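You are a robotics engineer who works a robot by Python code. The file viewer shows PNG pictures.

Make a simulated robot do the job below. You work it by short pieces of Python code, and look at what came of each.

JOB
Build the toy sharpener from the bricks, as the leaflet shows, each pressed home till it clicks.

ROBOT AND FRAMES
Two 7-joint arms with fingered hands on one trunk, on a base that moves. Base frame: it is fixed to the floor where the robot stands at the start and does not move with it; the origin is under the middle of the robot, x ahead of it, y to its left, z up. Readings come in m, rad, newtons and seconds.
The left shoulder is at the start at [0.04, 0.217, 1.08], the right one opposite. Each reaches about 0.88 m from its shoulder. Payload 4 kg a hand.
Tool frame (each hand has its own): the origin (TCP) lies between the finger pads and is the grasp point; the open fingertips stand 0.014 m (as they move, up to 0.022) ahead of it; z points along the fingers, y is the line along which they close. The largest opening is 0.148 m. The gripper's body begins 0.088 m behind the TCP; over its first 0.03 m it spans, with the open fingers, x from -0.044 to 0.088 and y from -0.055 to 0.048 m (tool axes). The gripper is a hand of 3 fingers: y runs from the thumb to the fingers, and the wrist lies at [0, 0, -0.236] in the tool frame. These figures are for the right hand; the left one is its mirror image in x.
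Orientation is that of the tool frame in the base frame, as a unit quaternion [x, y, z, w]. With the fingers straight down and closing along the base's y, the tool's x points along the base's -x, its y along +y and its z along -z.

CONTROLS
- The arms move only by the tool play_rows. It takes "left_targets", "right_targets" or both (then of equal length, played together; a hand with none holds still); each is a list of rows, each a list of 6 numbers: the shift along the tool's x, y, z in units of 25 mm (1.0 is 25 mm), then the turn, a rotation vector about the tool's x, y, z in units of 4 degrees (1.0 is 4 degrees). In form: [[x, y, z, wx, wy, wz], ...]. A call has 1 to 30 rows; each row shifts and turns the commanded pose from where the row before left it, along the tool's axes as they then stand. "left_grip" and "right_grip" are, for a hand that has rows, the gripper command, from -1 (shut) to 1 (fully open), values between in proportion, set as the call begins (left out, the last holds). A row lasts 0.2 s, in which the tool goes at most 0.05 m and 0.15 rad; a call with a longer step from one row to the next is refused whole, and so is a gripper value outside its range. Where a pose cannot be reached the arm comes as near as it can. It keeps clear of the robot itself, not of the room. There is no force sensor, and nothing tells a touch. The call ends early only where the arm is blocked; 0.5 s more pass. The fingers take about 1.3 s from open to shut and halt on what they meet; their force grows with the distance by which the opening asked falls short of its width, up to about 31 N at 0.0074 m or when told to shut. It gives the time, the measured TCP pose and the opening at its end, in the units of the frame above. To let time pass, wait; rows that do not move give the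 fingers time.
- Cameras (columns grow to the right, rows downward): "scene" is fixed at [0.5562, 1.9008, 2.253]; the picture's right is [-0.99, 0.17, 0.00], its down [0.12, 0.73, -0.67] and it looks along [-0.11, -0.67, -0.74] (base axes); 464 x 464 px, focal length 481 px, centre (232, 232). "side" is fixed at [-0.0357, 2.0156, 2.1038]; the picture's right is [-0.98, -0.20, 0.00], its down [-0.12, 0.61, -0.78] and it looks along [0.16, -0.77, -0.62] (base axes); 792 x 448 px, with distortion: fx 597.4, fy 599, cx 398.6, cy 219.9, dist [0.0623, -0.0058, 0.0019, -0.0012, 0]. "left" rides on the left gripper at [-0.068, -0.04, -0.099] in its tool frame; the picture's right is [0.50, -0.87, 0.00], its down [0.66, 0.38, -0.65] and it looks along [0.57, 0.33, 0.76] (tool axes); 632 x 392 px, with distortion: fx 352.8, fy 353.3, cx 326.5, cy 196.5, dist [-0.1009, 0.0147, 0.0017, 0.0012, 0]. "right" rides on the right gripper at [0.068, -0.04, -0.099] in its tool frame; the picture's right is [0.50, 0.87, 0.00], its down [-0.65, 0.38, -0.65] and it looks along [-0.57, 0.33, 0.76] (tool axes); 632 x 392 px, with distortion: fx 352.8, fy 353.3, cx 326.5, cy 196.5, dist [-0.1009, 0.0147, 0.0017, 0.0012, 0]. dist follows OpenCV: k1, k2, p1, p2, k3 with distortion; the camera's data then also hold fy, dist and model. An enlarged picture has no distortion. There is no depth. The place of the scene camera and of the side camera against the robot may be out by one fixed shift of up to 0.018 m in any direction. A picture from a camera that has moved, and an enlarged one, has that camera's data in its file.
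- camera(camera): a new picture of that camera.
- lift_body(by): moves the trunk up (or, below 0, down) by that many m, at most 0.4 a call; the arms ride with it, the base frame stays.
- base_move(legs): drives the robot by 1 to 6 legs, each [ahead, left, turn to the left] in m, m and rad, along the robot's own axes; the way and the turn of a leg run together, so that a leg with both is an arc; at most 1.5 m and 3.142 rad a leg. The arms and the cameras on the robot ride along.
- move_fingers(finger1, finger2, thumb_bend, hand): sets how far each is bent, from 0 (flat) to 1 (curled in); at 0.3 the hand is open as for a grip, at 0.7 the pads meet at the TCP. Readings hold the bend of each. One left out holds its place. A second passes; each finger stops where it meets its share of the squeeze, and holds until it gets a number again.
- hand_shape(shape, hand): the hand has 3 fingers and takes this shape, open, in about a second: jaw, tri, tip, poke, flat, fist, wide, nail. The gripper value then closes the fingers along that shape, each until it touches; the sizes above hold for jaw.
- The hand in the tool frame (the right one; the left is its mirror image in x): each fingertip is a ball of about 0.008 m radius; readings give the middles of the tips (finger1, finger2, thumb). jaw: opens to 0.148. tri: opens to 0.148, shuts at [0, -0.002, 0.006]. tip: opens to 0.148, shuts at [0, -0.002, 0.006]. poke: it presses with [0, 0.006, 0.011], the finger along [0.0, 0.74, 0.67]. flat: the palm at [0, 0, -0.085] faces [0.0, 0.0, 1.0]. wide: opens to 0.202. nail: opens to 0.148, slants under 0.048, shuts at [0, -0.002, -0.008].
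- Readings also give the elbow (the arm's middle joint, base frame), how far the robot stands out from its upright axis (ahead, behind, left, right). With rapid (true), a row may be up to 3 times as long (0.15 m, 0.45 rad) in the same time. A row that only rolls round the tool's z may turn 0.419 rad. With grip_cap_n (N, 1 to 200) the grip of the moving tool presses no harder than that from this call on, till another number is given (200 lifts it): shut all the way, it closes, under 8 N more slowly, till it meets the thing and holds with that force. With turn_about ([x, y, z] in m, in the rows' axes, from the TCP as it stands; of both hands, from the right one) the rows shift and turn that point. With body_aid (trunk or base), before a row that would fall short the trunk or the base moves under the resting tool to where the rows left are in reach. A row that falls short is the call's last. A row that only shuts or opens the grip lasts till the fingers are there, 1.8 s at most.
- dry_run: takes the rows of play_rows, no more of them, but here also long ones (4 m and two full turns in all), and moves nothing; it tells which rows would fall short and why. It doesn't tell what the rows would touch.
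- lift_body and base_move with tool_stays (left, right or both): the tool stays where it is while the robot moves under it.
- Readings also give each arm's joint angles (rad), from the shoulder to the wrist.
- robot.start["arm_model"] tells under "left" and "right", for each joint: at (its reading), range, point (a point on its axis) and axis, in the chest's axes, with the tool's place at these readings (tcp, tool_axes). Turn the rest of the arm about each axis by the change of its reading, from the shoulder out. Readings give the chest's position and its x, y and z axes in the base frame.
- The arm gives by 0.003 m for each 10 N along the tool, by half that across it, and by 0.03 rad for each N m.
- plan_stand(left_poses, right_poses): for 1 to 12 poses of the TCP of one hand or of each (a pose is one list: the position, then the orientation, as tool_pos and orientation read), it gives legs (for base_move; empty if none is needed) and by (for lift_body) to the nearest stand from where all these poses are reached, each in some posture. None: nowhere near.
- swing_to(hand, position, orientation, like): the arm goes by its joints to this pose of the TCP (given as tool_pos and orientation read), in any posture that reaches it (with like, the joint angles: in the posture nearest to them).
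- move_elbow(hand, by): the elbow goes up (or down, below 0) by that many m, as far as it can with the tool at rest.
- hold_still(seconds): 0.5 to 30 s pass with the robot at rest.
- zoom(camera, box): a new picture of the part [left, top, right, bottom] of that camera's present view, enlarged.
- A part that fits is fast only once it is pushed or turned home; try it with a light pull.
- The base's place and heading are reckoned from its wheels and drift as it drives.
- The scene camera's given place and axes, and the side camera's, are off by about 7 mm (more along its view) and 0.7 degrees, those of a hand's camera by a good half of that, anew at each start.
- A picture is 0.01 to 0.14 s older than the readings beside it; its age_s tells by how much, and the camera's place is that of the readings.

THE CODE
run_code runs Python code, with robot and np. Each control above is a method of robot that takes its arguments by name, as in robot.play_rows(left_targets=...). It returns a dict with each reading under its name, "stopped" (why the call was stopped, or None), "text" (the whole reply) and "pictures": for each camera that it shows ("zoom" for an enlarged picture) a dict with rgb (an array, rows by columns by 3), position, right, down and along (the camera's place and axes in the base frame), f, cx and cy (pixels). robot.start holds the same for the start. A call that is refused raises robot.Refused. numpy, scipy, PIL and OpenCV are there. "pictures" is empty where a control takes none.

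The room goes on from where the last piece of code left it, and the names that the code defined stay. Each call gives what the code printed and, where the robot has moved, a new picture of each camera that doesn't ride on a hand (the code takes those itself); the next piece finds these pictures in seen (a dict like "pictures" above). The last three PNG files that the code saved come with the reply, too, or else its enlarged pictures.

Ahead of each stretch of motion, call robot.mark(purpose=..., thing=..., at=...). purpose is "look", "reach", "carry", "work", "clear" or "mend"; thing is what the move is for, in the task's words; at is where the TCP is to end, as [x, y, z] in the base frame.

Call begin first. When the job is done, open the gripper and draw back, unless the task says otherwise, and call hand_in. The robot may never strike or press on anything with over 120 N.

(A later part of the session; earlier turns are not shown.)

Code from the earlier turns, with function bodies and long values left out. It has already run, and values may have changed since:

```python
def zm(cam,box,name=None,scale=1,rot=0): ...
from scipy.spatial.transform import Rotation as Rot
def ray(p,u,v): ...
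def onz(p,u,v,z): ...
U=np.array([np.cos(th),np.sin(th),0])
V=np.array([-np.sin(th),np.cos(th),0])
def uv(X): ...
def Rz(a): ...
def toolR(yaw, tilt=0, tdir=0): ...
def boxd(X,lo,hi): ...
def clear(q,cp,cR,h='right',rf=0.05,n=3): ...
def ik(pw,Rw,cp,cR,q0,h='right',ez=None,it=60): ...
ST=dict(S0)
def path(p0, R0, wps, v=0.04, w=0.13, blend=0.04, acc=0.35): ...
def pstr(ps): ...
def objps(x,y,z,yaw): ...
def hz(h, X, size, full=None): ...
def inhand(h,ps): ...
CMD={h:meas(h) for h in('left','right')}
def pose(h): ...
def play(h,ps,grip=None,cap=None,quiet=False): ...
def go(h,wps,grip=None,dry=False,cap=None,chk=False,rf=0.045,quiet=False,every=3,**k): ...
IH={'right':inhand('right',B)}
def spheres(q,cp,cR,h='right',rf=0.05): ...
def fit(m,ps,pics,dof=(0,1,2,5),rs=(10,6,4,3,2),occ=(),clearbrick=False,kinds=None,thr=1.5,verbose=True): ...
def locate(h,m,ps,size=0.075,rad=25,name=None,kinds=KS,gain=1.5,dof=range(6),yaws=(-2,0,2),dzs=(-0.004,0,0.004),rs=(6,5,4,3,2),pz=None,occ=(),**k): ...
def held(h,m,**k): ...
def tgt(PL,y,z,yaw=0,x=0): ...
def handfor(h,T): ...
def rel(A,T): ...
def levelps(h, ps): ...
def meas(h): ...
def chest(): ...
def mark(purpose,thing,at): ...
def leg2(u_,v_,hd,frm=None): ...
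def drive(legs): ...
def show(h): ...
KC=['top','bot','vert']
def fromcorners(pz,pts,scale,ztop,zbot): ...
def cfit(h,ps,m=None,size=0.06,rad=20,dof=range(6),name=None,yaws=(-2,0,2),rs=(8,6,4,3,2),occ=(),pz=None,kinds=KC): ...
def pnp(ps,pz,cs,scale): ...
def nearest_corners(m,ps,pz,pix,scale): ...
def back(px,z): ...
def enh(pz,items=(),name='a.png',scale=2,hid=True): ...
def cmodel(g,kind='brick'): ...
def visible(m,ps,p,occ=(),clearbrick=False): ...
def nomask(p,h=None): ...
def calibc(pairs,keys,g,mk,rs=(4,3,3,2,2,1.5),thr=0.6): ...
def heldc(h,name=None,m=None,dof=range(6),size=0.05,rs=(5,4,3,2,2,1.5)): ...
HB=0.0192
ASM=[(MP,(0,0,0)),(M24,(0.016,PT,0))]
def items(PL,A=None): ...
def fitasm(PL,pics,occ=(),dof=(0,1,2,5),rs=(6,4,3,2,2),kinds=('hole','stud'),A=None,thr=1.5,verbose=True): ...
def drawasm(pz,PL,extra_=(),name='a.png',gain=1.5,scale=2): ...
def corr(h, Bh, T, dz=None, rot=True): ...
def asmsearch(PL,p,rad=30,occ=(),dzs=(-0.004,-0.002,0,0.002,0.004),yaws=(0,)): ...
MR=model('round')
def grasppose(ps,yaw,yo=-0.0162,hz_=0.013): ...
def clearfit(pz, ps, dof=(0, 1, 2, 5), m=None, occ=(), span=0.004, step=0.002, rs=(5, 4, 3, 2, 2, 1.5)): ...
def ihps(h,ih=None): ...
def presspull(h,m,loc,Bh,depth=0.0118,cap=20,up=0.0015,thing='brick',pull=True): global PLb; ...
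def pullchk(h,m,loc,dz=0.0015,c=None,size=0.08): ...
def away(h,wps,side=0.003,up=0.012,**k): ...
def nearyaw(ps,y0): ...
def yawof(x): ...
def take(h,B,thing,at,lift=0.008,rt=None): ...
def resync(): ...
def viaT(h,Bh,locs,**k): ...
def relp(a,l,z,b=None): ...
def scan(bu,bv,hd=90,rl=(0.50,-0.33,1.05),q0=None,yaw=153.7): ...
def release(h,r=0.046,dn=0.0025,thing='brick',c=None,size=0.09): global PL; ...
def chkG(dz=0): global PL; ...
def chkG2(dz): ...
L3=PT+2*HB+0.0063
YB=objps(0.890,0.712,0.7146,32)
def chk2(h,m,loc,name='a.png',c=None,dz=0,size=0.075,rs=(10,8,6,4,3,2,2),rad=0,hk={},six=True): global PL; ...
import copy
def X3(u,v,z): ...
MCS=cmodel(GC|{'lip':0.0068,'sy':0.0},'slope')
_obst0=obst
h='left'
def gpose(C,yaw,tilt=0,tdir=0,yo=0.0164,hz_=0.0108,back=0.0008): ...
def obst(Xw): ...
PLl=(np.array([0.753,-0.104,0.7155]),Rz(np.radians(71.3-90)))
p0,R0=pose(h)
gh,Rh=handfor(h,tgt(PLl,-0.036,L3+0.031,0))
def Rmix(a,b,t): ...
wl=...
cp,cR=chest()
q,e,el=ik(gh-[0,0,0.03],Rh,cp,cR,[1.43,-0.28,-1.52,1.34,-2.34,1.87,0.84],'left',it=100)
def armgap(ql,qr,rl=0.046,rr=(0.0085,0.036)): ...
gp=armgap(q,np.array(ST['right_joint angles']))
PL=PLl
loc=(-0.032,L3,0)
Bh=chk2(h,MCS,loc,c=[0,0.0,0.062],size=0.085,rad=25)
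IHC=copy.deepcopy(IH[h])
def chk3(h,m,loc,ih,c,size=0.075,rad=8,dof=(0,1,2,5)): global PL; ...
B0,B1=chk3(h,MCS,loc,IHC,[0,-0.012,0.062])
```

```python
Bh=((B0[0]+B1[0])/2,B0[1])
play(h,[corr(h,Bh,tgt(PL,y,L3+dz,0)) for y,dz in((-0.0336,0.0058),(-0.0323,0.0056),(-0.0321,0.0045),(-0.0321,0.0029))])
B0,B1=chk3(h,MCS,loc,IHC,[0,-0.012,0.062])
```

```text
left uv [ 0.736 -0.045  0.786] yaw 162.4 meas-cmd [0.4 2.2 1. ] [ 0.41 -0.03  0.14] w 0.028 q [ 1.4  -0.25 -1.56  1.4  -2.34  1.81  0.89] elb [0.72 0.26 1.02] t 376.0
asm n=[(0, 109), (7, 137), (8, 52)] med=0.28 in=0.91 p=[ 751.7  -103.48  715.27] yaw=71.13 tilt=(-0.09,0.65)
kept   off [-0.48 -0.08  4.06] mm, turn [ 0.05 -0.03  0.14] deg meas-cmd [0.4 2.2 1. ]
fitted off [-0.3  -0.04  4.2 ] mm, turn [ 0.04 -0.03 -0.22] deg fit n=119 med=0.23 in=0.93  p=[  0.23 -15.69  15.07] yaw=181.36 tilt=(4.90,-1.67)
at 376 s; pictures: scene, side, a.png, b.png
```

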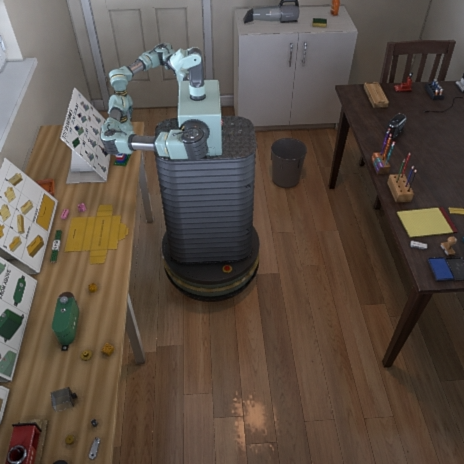

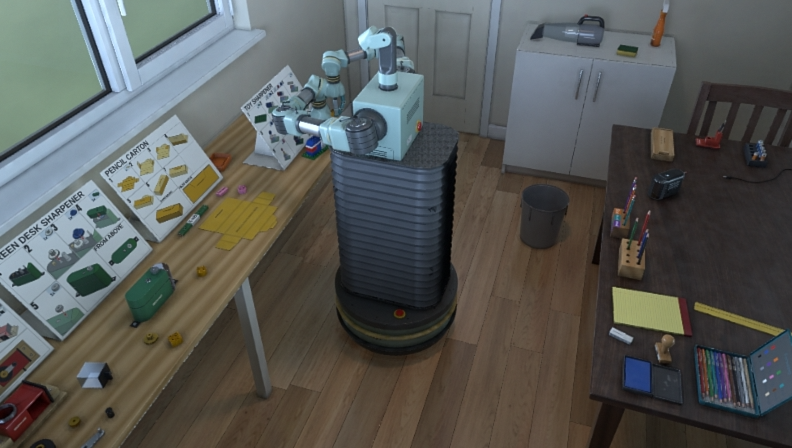

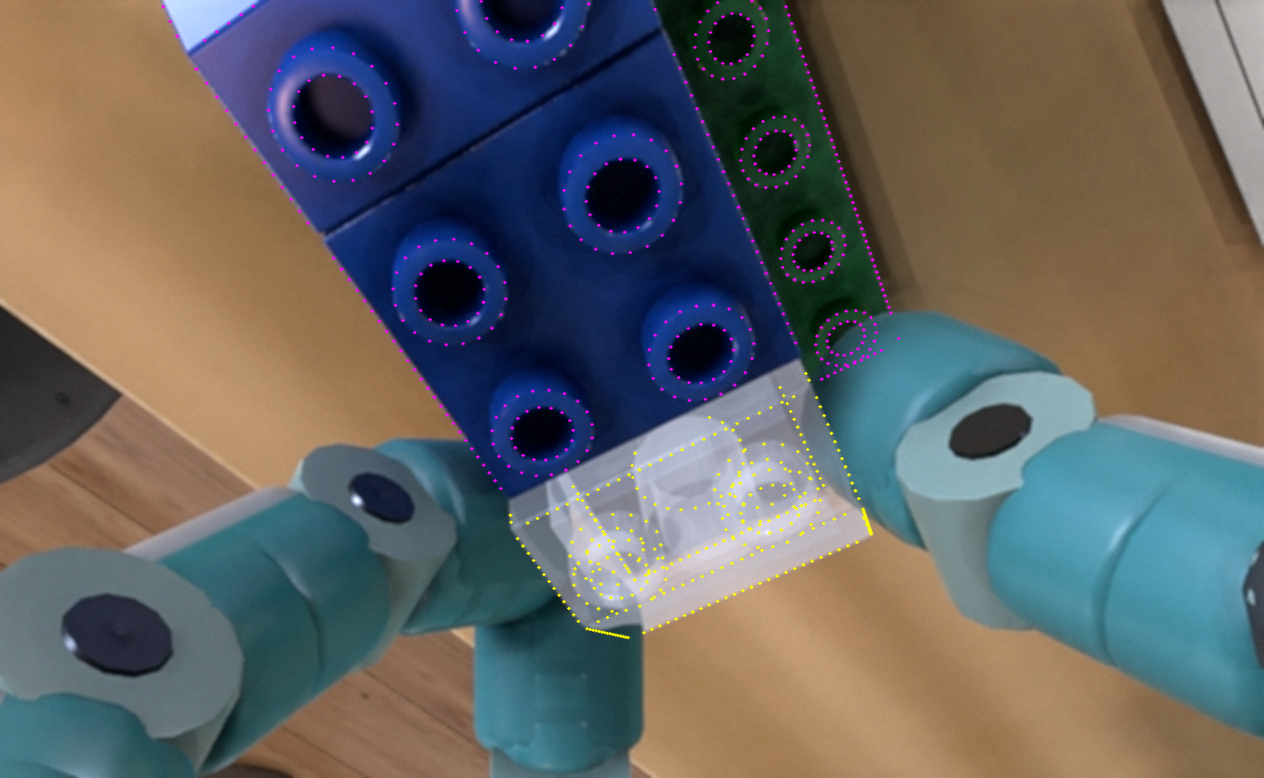

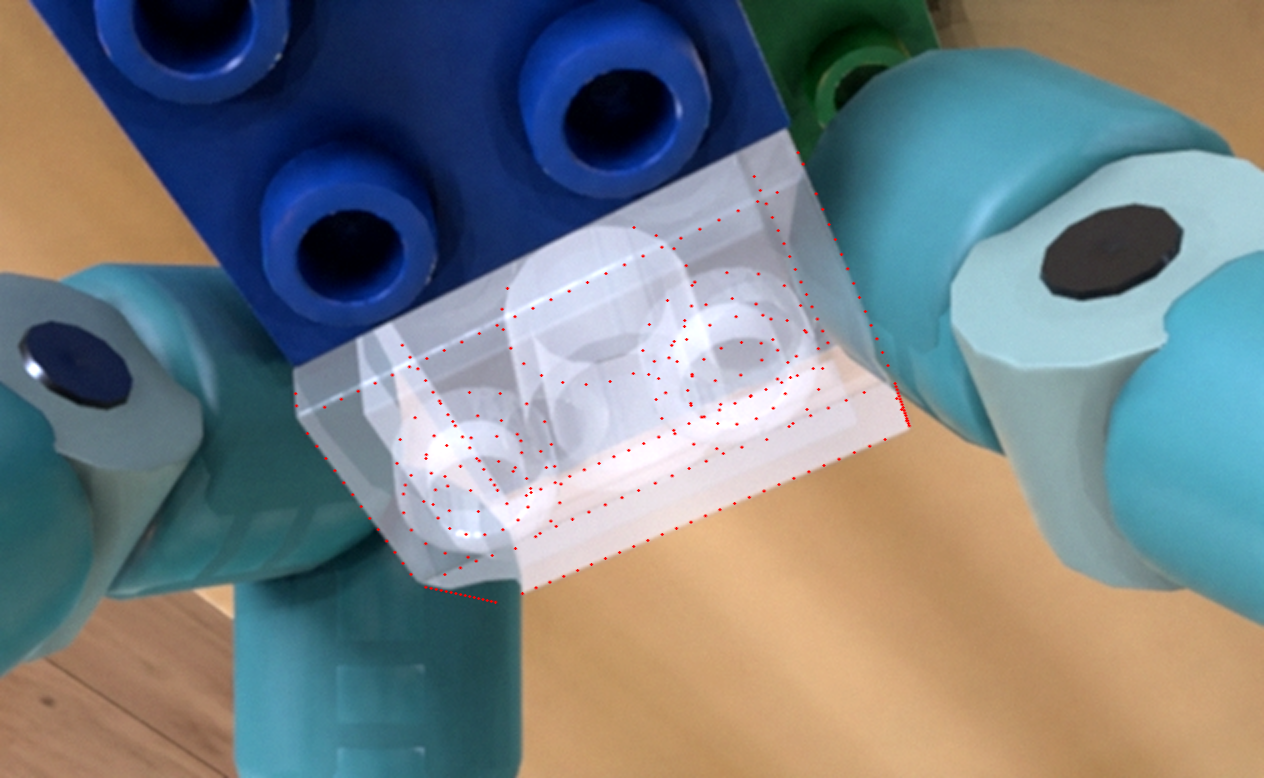

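```python
Bh=((B0[0]+B1[0])/2,B0[1])
presspull(h,MCS,loc,Bh,depth=0.0125,thing='clear slope brick')
P=pullchk(h,MCS,loc,c=[0,-0.012,0.062],size=0.075)
T=tgt(P,*loc);p2=nomask(hz(h,T[0]+[0,0,0.01],0.05));B1=fit(MCS,T,[p2],rs=(4,3,2,2,1.5),kinds=KC,thr=0.6,dof=(0,1,2,5),occ=items(P),verbose=False);print(rel(B1,T),fit.txt)
enh(p2,name='b.png',scale=2)
zm('side',[298,128,338,163],'c.png',1.5);
```

```text
pressed: meas-cmd [0.1 1.2 6.2] [0.71, 0.71, 0.55]
left uv [ 0.736 -0.046  0.78 ] yaw 162.4 meas-cmd [-0.   1.6 -1.6] [ 0.47 -0.12  0.14] w 0.0289 q [ 1.4  -0.24 -1.57  1.39 -2.34  1.8   0.89] elb [0.72 0.26 1.02] t 378.6
asm n=[(0, 108), (7, 133), (8, 55)] med=0.28 in=0.91 p=[ 750.74 -103.14  717.43] yaw=70.63 tilt=(0.22,0.91)
plate rose by 2.16 mm
off [ 0.06 -0.09  0.1 ] mm, turn [-0.    0.   -0.04] deg fit n=94 med=0.25 in=0.97
at 379 s; pictures: scene, side, a.png, b.png, c.png
```

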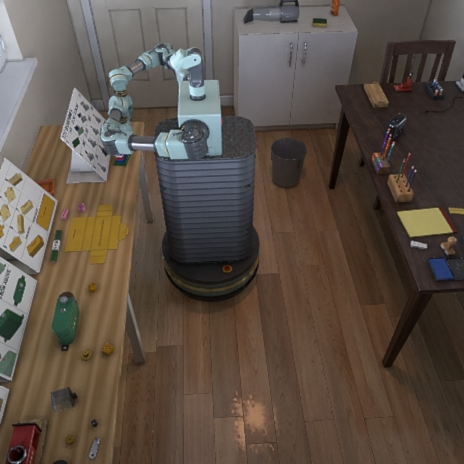

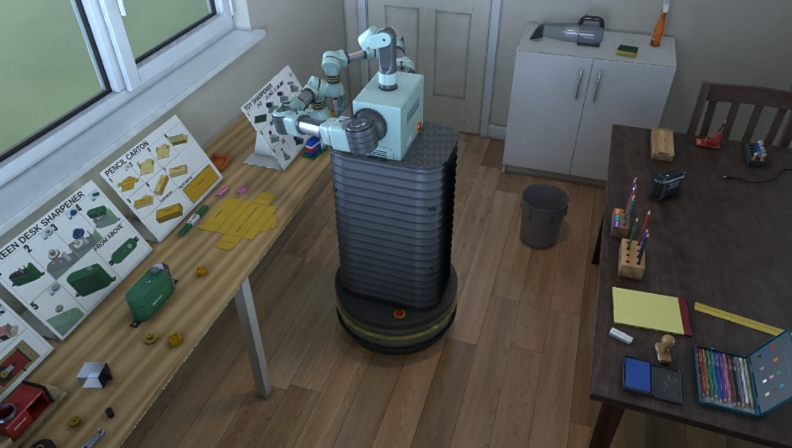

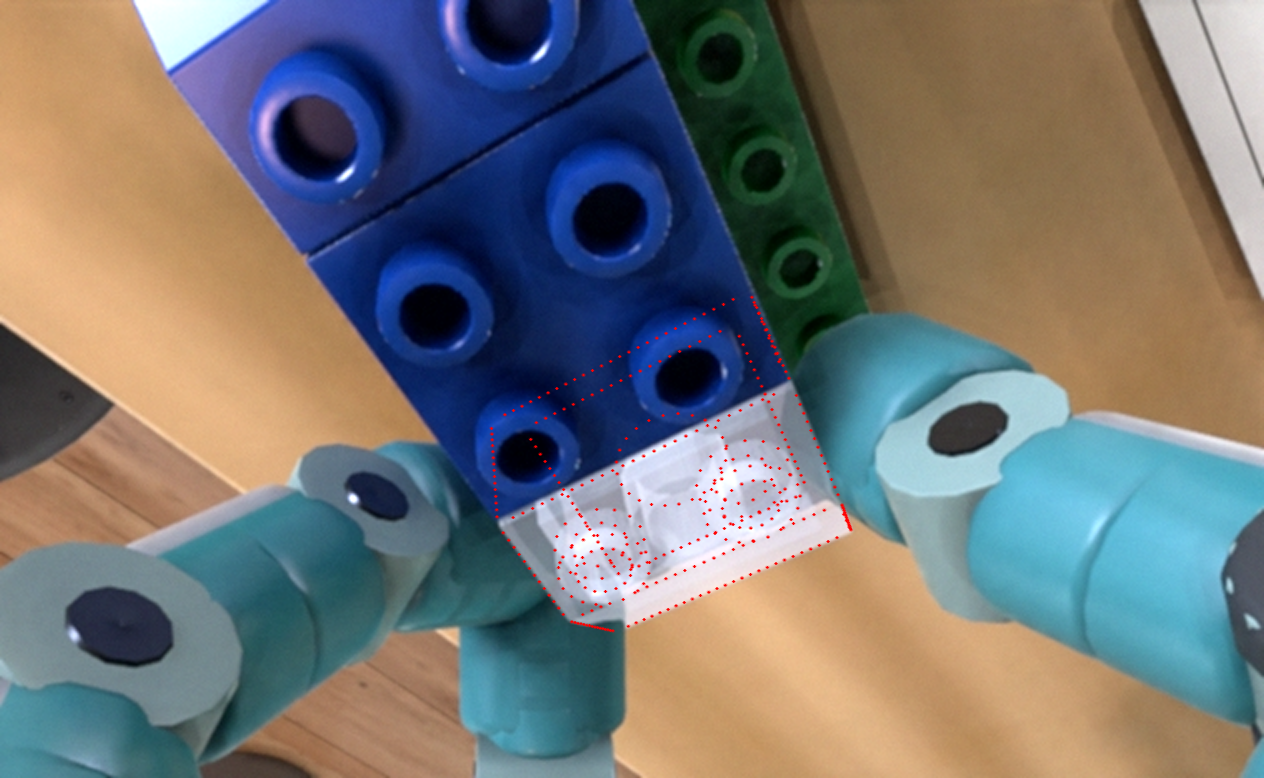

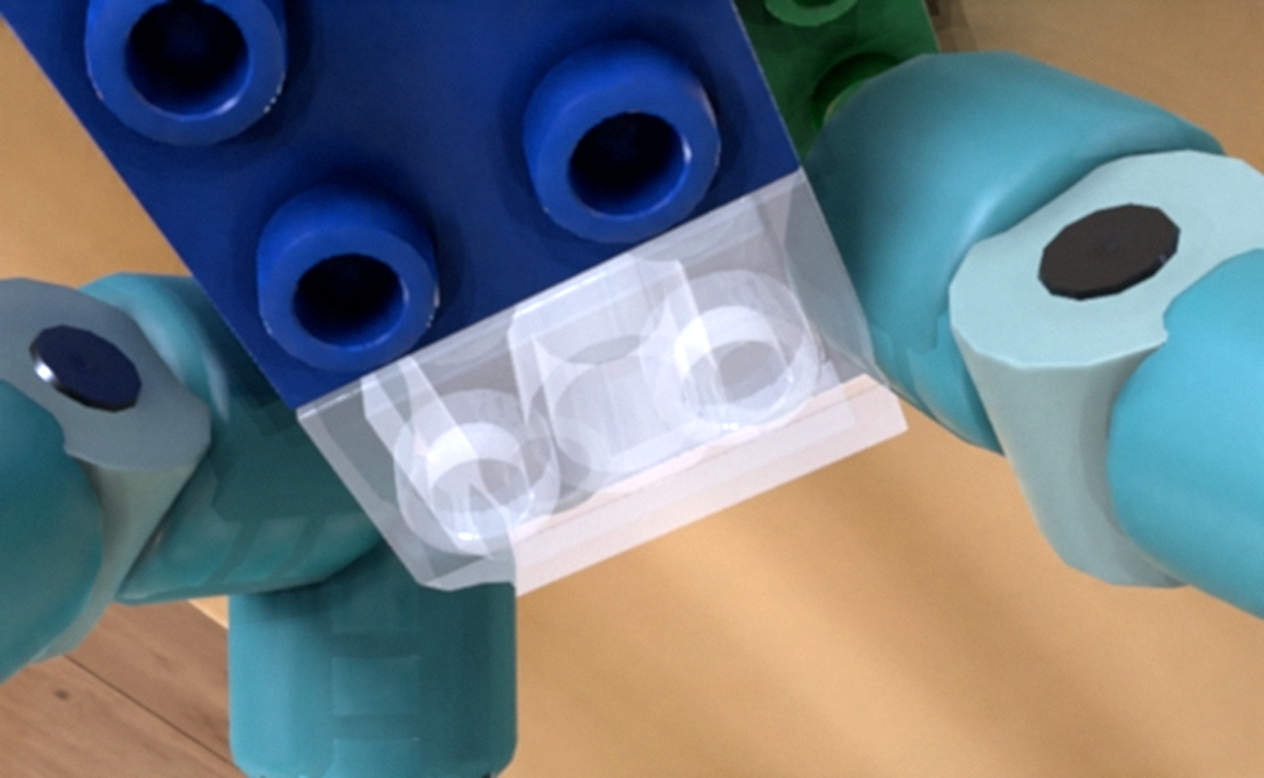

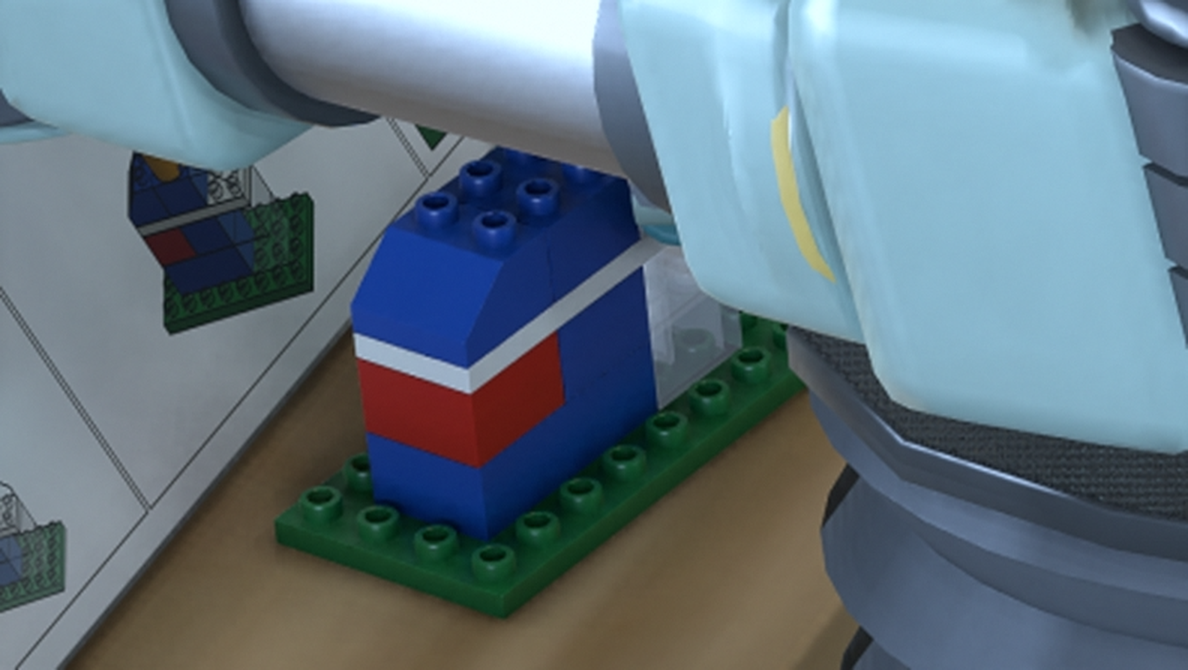

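```python
ASM.append((MCS,loc))
release(h,thing='clear slope brick',c=[0,0.0,0.055],dn=0.0022)
drawasm(release.pz,PL,name='a.png');PLl=PL
print(pstr(YB) if isinstance(YB,tuple) else YB)
YBp=np.array([0.889,0.703,0.7143]);cp,cR=chest()
for yaw in range(150,310,15):
    R=toolR(yaw);p=YBp+R[:,1]*0.016+[0,0,0.0185]
    q,e,el=ik(p,R,cp,cR,np.array([1.2,0.9,-1.3,1.3,-2.4,1.9,1.0]),'left',it=300);print(yaw,q.round(2),round(e,4),uv(el).round(2),clear(q,cp,cR,'left',(0.0085,0.043),3)[:3])
zm('side',[120,255,200,360],'b.png',1.5);zm('scene',[45,280,125,365],'c.png',1.5);
```

```text
t 381.0 w 0.0763 [0.5, 0.5, 0.49] [[-0.0392, 0.0229, 0.006], [0.0401, 0.0233, 0.0066], [-0.0003, -0.047, 0.005]] []
asm n=[(0, 140), (7, 136), (8, 57)] med=0.41 in=0.89 p=[ 751.2  -102.74  716.24] yaw=71.01 tilt=(0.12,0.47)
[ 0.7579 -0.021   0.7162]
p=[890.  712.  714.6] yaw=32.00 tilt=(0.00,-0.00)
150 [ 1.23  1.2  -1.44  0.95 -2.03  1.6  -1.14] 0.0 [0.54 0.71 1.03] [(-0.003, 'green', 'cam'), (0.004, 'table', 'Ftip'), (0.18, 'leaf2', 'Tknuck')]
165 [ 1.2   1.21 -1.41  0.98 -2.05  1.61 -0.86] 0.0 [0.53 0.71 1.03] [(-0.003, 'green', 'cam'), (0.004, 'table', 'Ftip'), (0.176, 'leaf2', 'Tknuck')]
180 [ 1.18  1.22 -1.37  1.01 -2.08  1.62 -0.58] 0.0 [0.53 0.71 1.03] [(0.004, 'green', 'cam'), (0.004, 'table', 'Ftip'), (0.176, 'leaf2', 'Tknuck')]
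195 [ 1.16  1.22 -1.34  1.03 -2.1   1.64 -0.31] 0.0 [0.53 0.71 1.03] [(-0.004, 'green', 'Tknuck'), (0.004, 'table', 'Ftip'), (0.179, 'leaf2', 'Tknuck')]
210 [ 1.14  1.21 -1.3   1.03 -2.12  1.65 -0.04] 0.0 [0.53 0.71 1.02] [(-0.014, 'green', 'Tknuck'), (0.004, 'table', 'Ftip'), (0.184, 'leaf2', 'Tknuck')]
225 [ 1.12  1.2  -1.27  1.03 -2.15  1.67  0.22] 0.0 [0.53 0.71 1.02] [(-0.006, 'green', 'Tknuck'), (0.004, 'table', 'Ftip'), (0.192, 'leaf2', 'Tknuck')]
240 [ 1.11  1.19 -1.23  1.03 -2.18  1.69  0.48] 0.0 [0.54 0.7  1.02] [(0.004, 'table', 'Ftip'), (0.005, 'green', 'Tknuck'), (0.202, 'leaf2', 'Tknuck')]
255 [ 1.09  1.17 -1.18  1.01 -2.21  1.71  0.72] 0.0 [0.54 0.7  1.01] [(0.004, 'table', 'Ftip'), (0.014, 'green', 'hand'), (0.192, 'leaf2', 'Fknuck')]
270 [ 1.08  1.15 -1.14  0.99 -2.24  1.73  0.96] 0.0 [0.54 0.7  1.01] [(0.004, 'table', 'Ftip'), (0.012, 'green', 'hand'), (0.183, 'leaf2', 'Fknuck')]
285 [ 1.06  1.14 -1.1   0.96 -2.28  1.75  1.2 ] 0.0 [0.55 0.7  1.01] [(0.004, 'table', 'Ttip'), (0.009, 'green', 'hand'), (0.176, 'leaf2', 'Fknuck')]
300 [ 1.06  1.11 -1.07  0.92 -2.31  1.77  1.43] 0.0 [0.55 0.69 1.  ] [(0.004, 'table', 'Ttip'), (0.005, 'green', 'hand'), (0.173, 'leaf2', 'Fknuck')]
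at 381 s; pictures: scene, side, a.png, b.png, c.png
```

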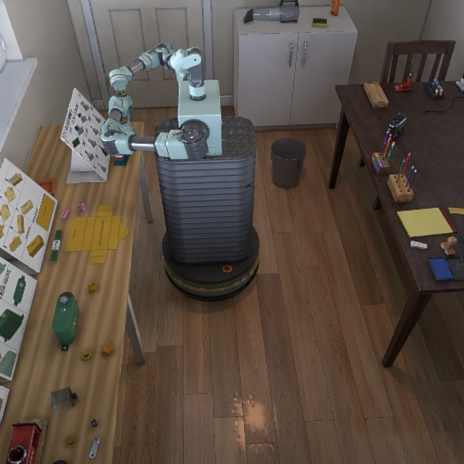

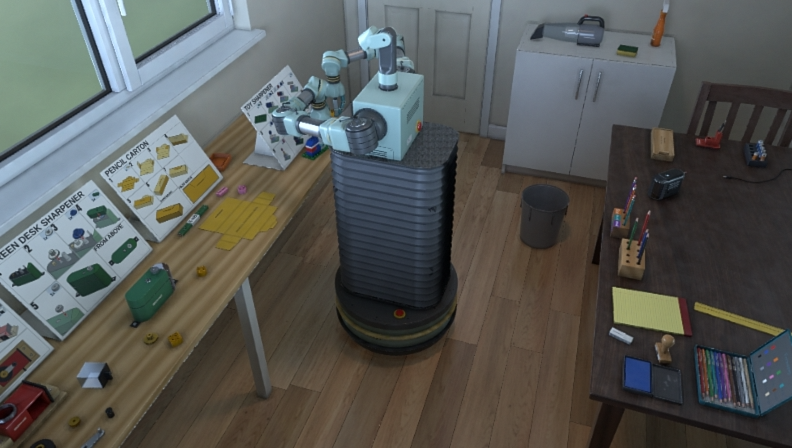

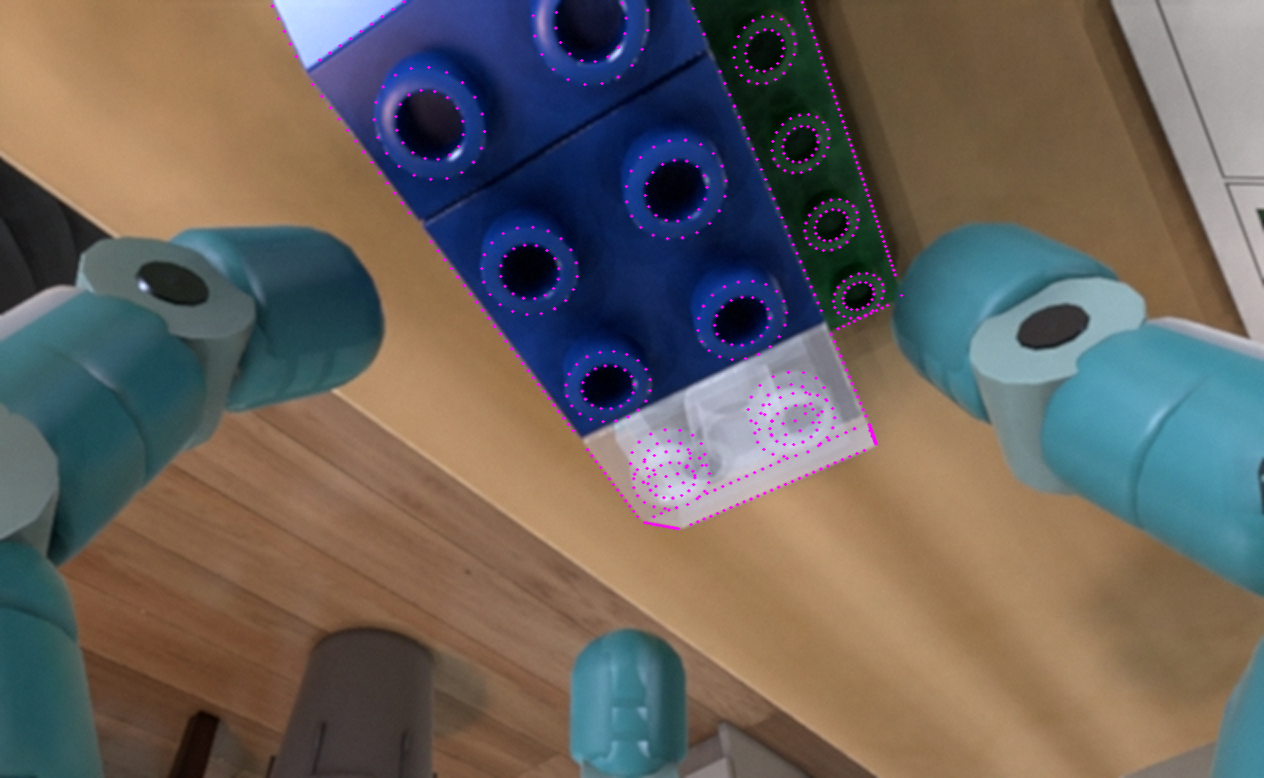

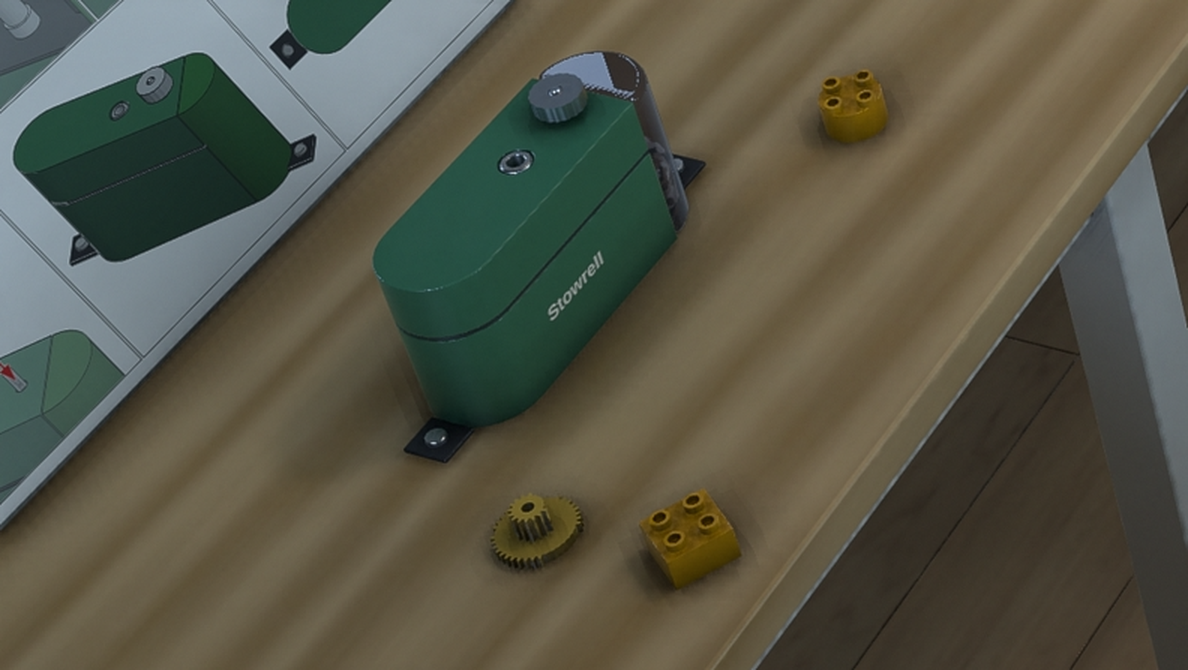

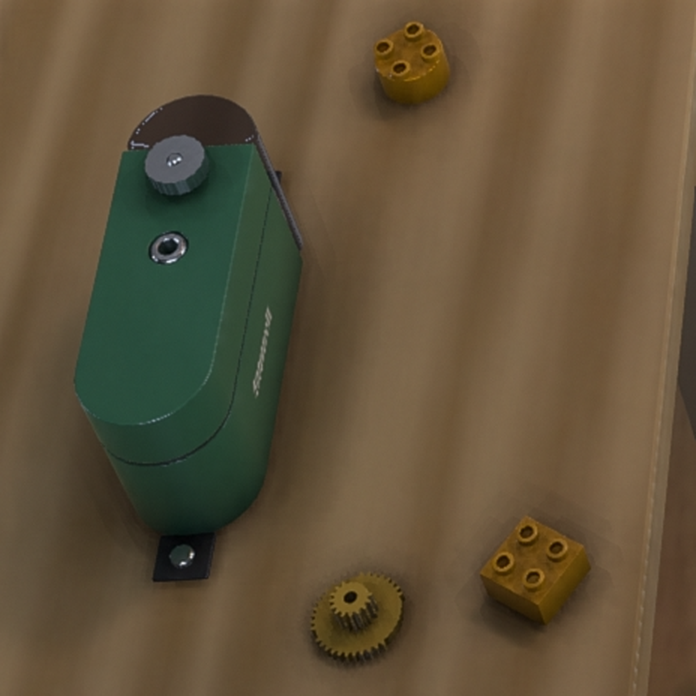

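```python
ps_=zm('side',[120,255,200,360]);pc_=zm('scene',[45,280,125,365])
def tri2(a,b):
    o1,d1=ray(ps_,a[0]/1.5,a[1]/1.5);o2,d2=ray(pc_,b[0]/1.5,b[1]/1.5);d1=d1/np.linalg.norm(d1);d2=d2/np.linalg.norm(d2)
    A_=np.stack([d1,-d2],1);t=np.linalg.lstsq(A_,o2-o1,rcond=None)[0];return (o1+d1*t[0]+o2+d2*t[1])/2,np.linalg.norm(o1+d1*t[0]-o2-d2*t[1])
y,e=tri2((848,89),(407,49));print(y,e)
for a,b in(((531,80),(122,152)),((633,103),(252,145)),((555,92),(174,160)),((516,162),(168,247)),((678,237),(302,258))):
    x,e=tri2(a,b);print(uv(x-y).round(3)+[0,0,0.023],round(e,4))
# rounded end, on the top's height
zt=tri2((633,103),(252,145))[0][2]
for px in((195,96),(240,110),(257,135),(135,125)): print(uv(onz(pc_,px[0]/1.5,px[1]/1.5,zt)-onz(pc_,407/1.5,49/1.5,y[2])).round(3))
```

```text
[0.9056 0.7063 0.7228] 0.009160661429421596
[0.097 0.104 0.096] 0.0077
[0.04  0.103 0.094] 0.0085
[0.067 0.12  0.11 ] 0.0078
[0.067 0.157 0.097] 0.0076
[0.04  0.102 0.001] 0.0078
[0.07  0.074 0.071]
[0.048 0.083 0.071]
[0.038 0.097 0.071]
[0.094 0.088 0.071]
at 381 s; pictures: 923_zoom.png, 924_zoom.png
```

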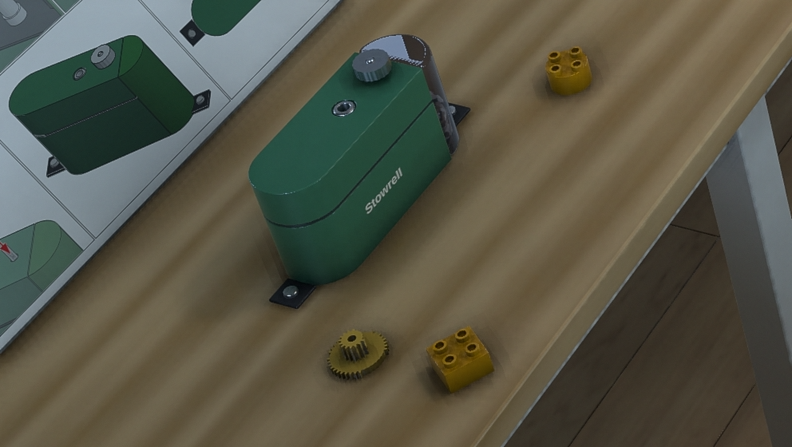

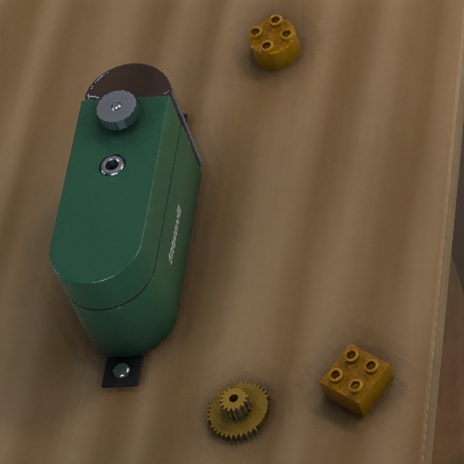

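```python
YBu=uv(YBp)
def obst(Xw):
    o=_obst0(Xw+0.009*V);L=(Xw-PL[0])@PL[1]
    o['model']=np.minimum(boxd(L,[-0.016,-0.048,0],[0.016,0.048,L3+HB+0.004]),boxd(L,[-0.032,-0.064,0],[0.032,0.064,0.010]))
    if NT: o['model']=np.minimum(o['model'],boxd(L,[-0.016,-0.016,0],[0.016,0.016,L3+HB*(1+NT)+0.004]))
    X=np.stack([Xw@U,Xw@V,Xw[...,2]],-1);c=YBu+[0.068,0.103,0]
    dr=np.hypot(X[...,0]-c[0],X[...,1]-np.clip(X[...,1],c[1],c[1]+0.12))-0.031;dz=X[...,2]-0.826
    o['green']=np.where((dr>0)&(dz>0),np.hypot(dr,dz),np.maximum(dr,dz))
    return o
NT=0
R=toolR(212);pB=YBp+R[:,1]*0.016+[0,0,0.0185];p0,R0=pose(h)
wl=[(p0+[0,0,0.05],R0),(X3(0.735,0.10,0.84),toolR(170)),(X3(0.775,0.70,0.825),R),(pB+[0,0,0.055],R)]
go(h,wl,dry=True,chk=True,rf=0.046,every=3,v=0.047,blend=0.035)
q,e,el=ik(pB,R,cp,cR,np.array([1.14,1.21,-1.3,1.03,-2.12,1.65,-0.04]),'left',it=300);print(clear(q,cp,cR,'left',(0.0085,0.046),3))
```

```text
0 [ 0.736 -0.047  0.796] [ 1.42 -0.25 -1.55  1.38 -2.32  1.81  0.87] 0.0 [0.72 0.26 1.03] [(0.006, 'model', 'Ttip'), (0.063, 'table', 'Ftip'), (0.068, 'leaf', 'Ttip')]
3 [0.735 0.044 0.836] [ 1.5  -0.03 -1.51  1.67 -2.28  1.95  0.96] 0.0 [0.74 0.33 1.06] [(0.035, 'model', 'Ttip'), (0.087, 'leaf', 'Ttip'), (0.093, 'rib', 'Ttip')]
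6 [0.741 0.185 0.838] [ 1.5   0.33 -1.51  1.99 -2.27  2.    1.04] 0.0 [0.74 0.46 1.06] [(0.088, 'leaf', 'Ttip'), (0.109, 'table', 'Ftip'), (0.114, 'model', 'Fdist')]
9 [0.75  0.325 0.834] [ 1.49  0.73 -1.5   2.13 -2.26  1.98  0.97] 0.0 [0.68 0.59 1.06] [(0.105, 'table', 'Ftip'), (0.174, 'leaf', 'Fdist'), (0.234, 'rib', 'Fdist')]
12 [0.759 0.466 0.831] [ 1.49  1.08 -1.51  2.07 -2.23  1.92  0.76] 0.0 [0.58 0.68 1.07] [(0.102, 'table', 'Ftip'), (0.248, 'leaf2', 'Ttip'), (0.271, 'leaf', 'Fdist')]
15 [0.769 0.606 0.827] [ 1.5   1.3  -1.54  1.81 -2.19  1.87  0.49] 0.0 [0.51 0.72 1.07] [(0.098, 'table', 'Ftip'), (0.206, 'green', 'cam'), (0.241, 'leaf2', 'Ttip')]
18 [0.785 0.741 0.807] [ 1.47  1.32 -1.56  1.34 -2.13  1.78  0.15] 0.0 [0.51 0.72 1.07] [(0.078, 'table', 'Ftip'), (0.083, 'green', 'Tknuck'), (0.221, 'leaf2', 'Ttip')]
20 [0.795 0.785 0.788] [ 1.43  1.26 -1.57  1.09 -2.07  1.72 -0.01] 0.0 [0.53 0.71 1.06] [(0.035, 'green', 'Tknuck'), (0.059, 'table', 'Ftip'), (0.203, 'leaf2', 'Tdist')]
worst (0.006, 'model', 'Ttip', 0)
21 rows; every row is in reach
[(0.004, 'table', 'Ftip'), (0.035, 'green', 'Tknuck'), (0.184, 'leaf2', 'Tknuck')]
at 381 s; pictures: scene, side
```

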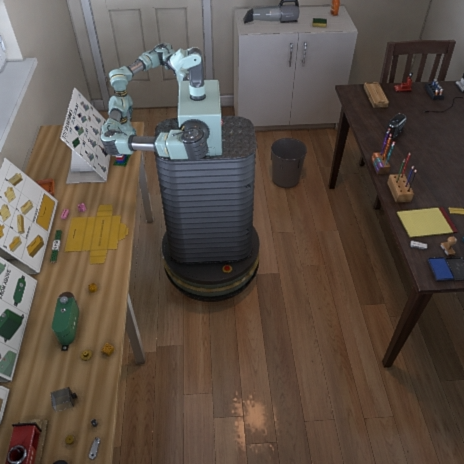

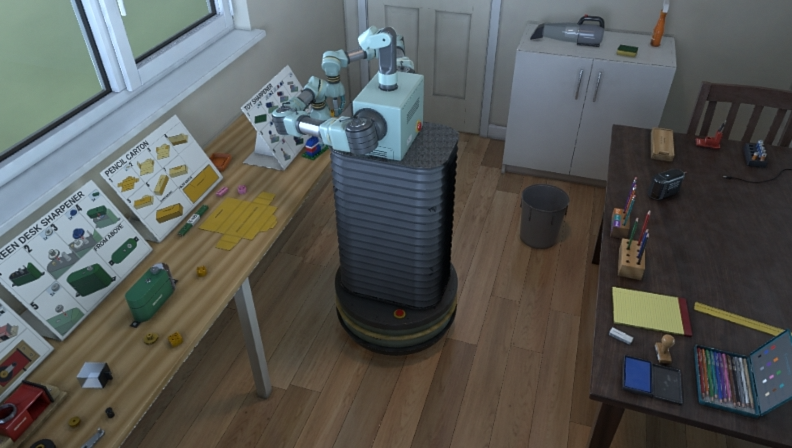

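```python
mark('reach','second yellow round brick',pB)
go(h,wl,v=0.047,blend=0.035)
YB2=locate(h,MR,levelps(h,objps(*YBp,32)),size=0.075,rad=60,yaws=(-6,-3,0,3,6),dof=(0,1,2,5),kinds=['hole'],name='b.png')
zm('side',[298,128,338,163],'c.png',1.5)
h='right'
Bh=held(h,MR,size=0.055,rad=10,kinds=None)
PLr=(np.array([0.7537,-0.1012,0.7138]),Rz(np.radians(71.1-90)))
L4=L3+HB
print(yawof(Bh),yawof(PLr))
for k in (0,90,180,270): print(k,yawof(handfor(h,tgt(PLr,0,L4+0.014,k))[1]))
```

```text
left uv [0.794 0.788 0.792] yaw 211.9 meas-cmd [-0.9  3.   3.9] [ 0.35 -0.08 -0.08] w 0.0761 q [ 1.42  1.28 -1.53  1.14 -2.12  1.76 -0.  ] elb [0.52 0.72 1.06] t 386.4
fit n=64 med=0.14 in=1.00 p=[891.2  701.68 712.04] yaw=30.26 tilt=(0.09,0.35)
fit n=188 med=0.24 in=0.94 p=[ 729.77 -307.39  782.48] yaw=350.02 tilt=(0.90,-2.22)
  in hand p=[  0.87 -13.78  17.52] yaw=269.98 tilt=(2.03,-1.27) tips [[6.2, -18.9, 11.0], [-8.8, -18.4, 11.8], [-1.1, 21.1, 12.4]]
350.01841516950026 71.1
0 251.12643888063224
90 341.12643888063224
180 71.12643888063222
270 161.12643888063224
at 386 s; pictures: scene, side, b.png, c.png
```

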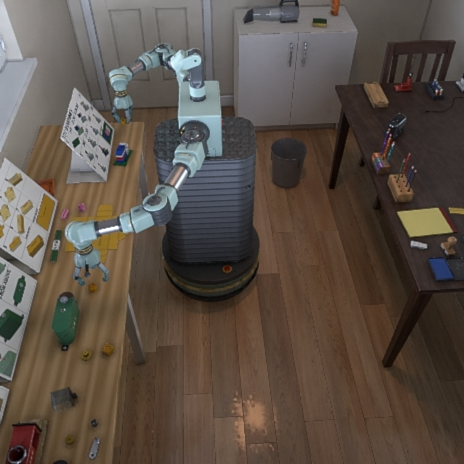

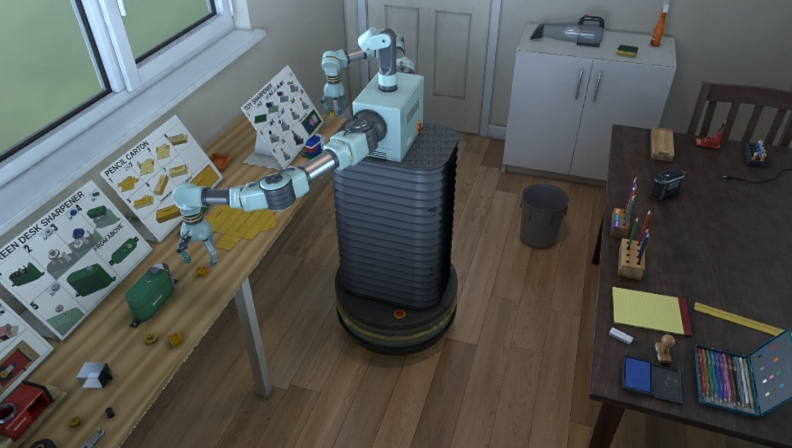

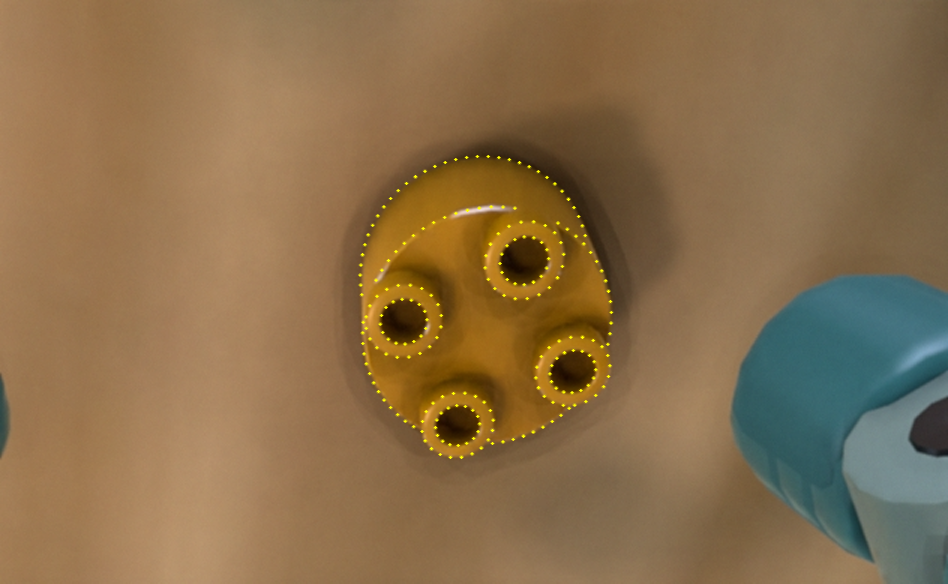

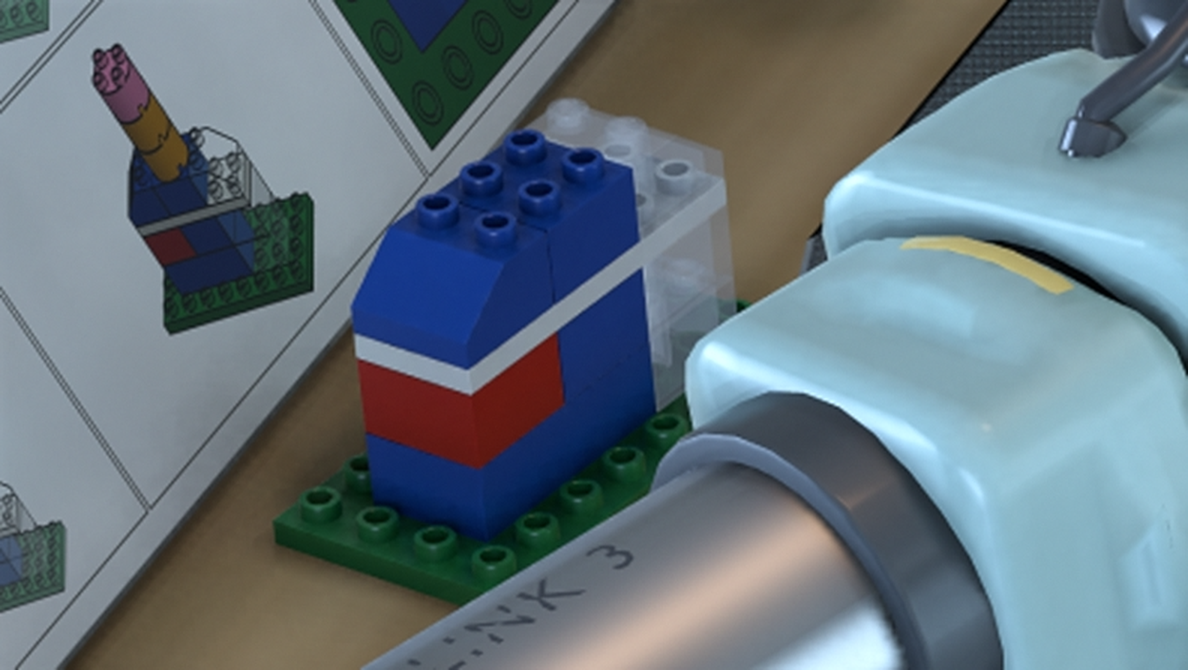

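```python
p0,R0=pose(h);gh,Rh=handfor(h,tgt(PLr,0,L4+0.017,270))
mark('carry','yellow round brick',gh-[0,0,0.017])
wl=[(np.r_[gh[:2]*0.45+p0[:2]*0.55,gh[2]+0.008],Rmix(R0,Rh,0.6)),(gh,Rh)]
for p,R in path(p0,R0,wl,v=0.035,blend=0.03): print((PLr[1].T@(p+R@IH[h][0]-PLr[0])*1000).round(0),end=' ')
go(h,wl,v=0.035,blend=0.03)
PL=PLr;loc=(0,L4,270)
Bh=chk2(h,MR,loc,c=[0,-0.008,0.068],size=0.085,rad=20,hk=dict(kinds=None,size=0.055))
```

```text
[  42. -193.   71.] [  38. -174.   77.] [  32. -146.   85.] [  26. -118.   91.] [ 19. -89.  93.] [ 13. -60.  91.] [  7. -31.  89.] [  2. -10.  87.] [-0.  0. 87.] right uv [ 0.745 -0.014  0.82 ] yaw 161.3 meas-cmd [-1.5  1.2  2.1] [0.33 0.43 0.15] w 0.0288 q [ 1.51  0.72 -1.56  2.14 -2.28  1.95  0.98] elb [ 0.67 -0.28  1.06] t 389.3
  in hand p=[  1.03 -13.89  17.44] yaw=270.02 tilt=(1.75,-1.15) tips [[6.1, -19.0, 11.0], [-8.9, -18.4, 11.8], [-1.2, 21.1, 12.2]]
asm n=[(0, 131), (7, 28)] med=0.19 in=0.96 p=[ 753.57 -101.77  713.73] yaw=70.75 tilt=(-0.44,0.53)
off [ 0.11  0.93 17.15] mm, turn [-0.47  0.07  0.32] deg meas-cmd [-1.5  1.2  2.1]
at 389 s; pictures: scene, side, a.png
```

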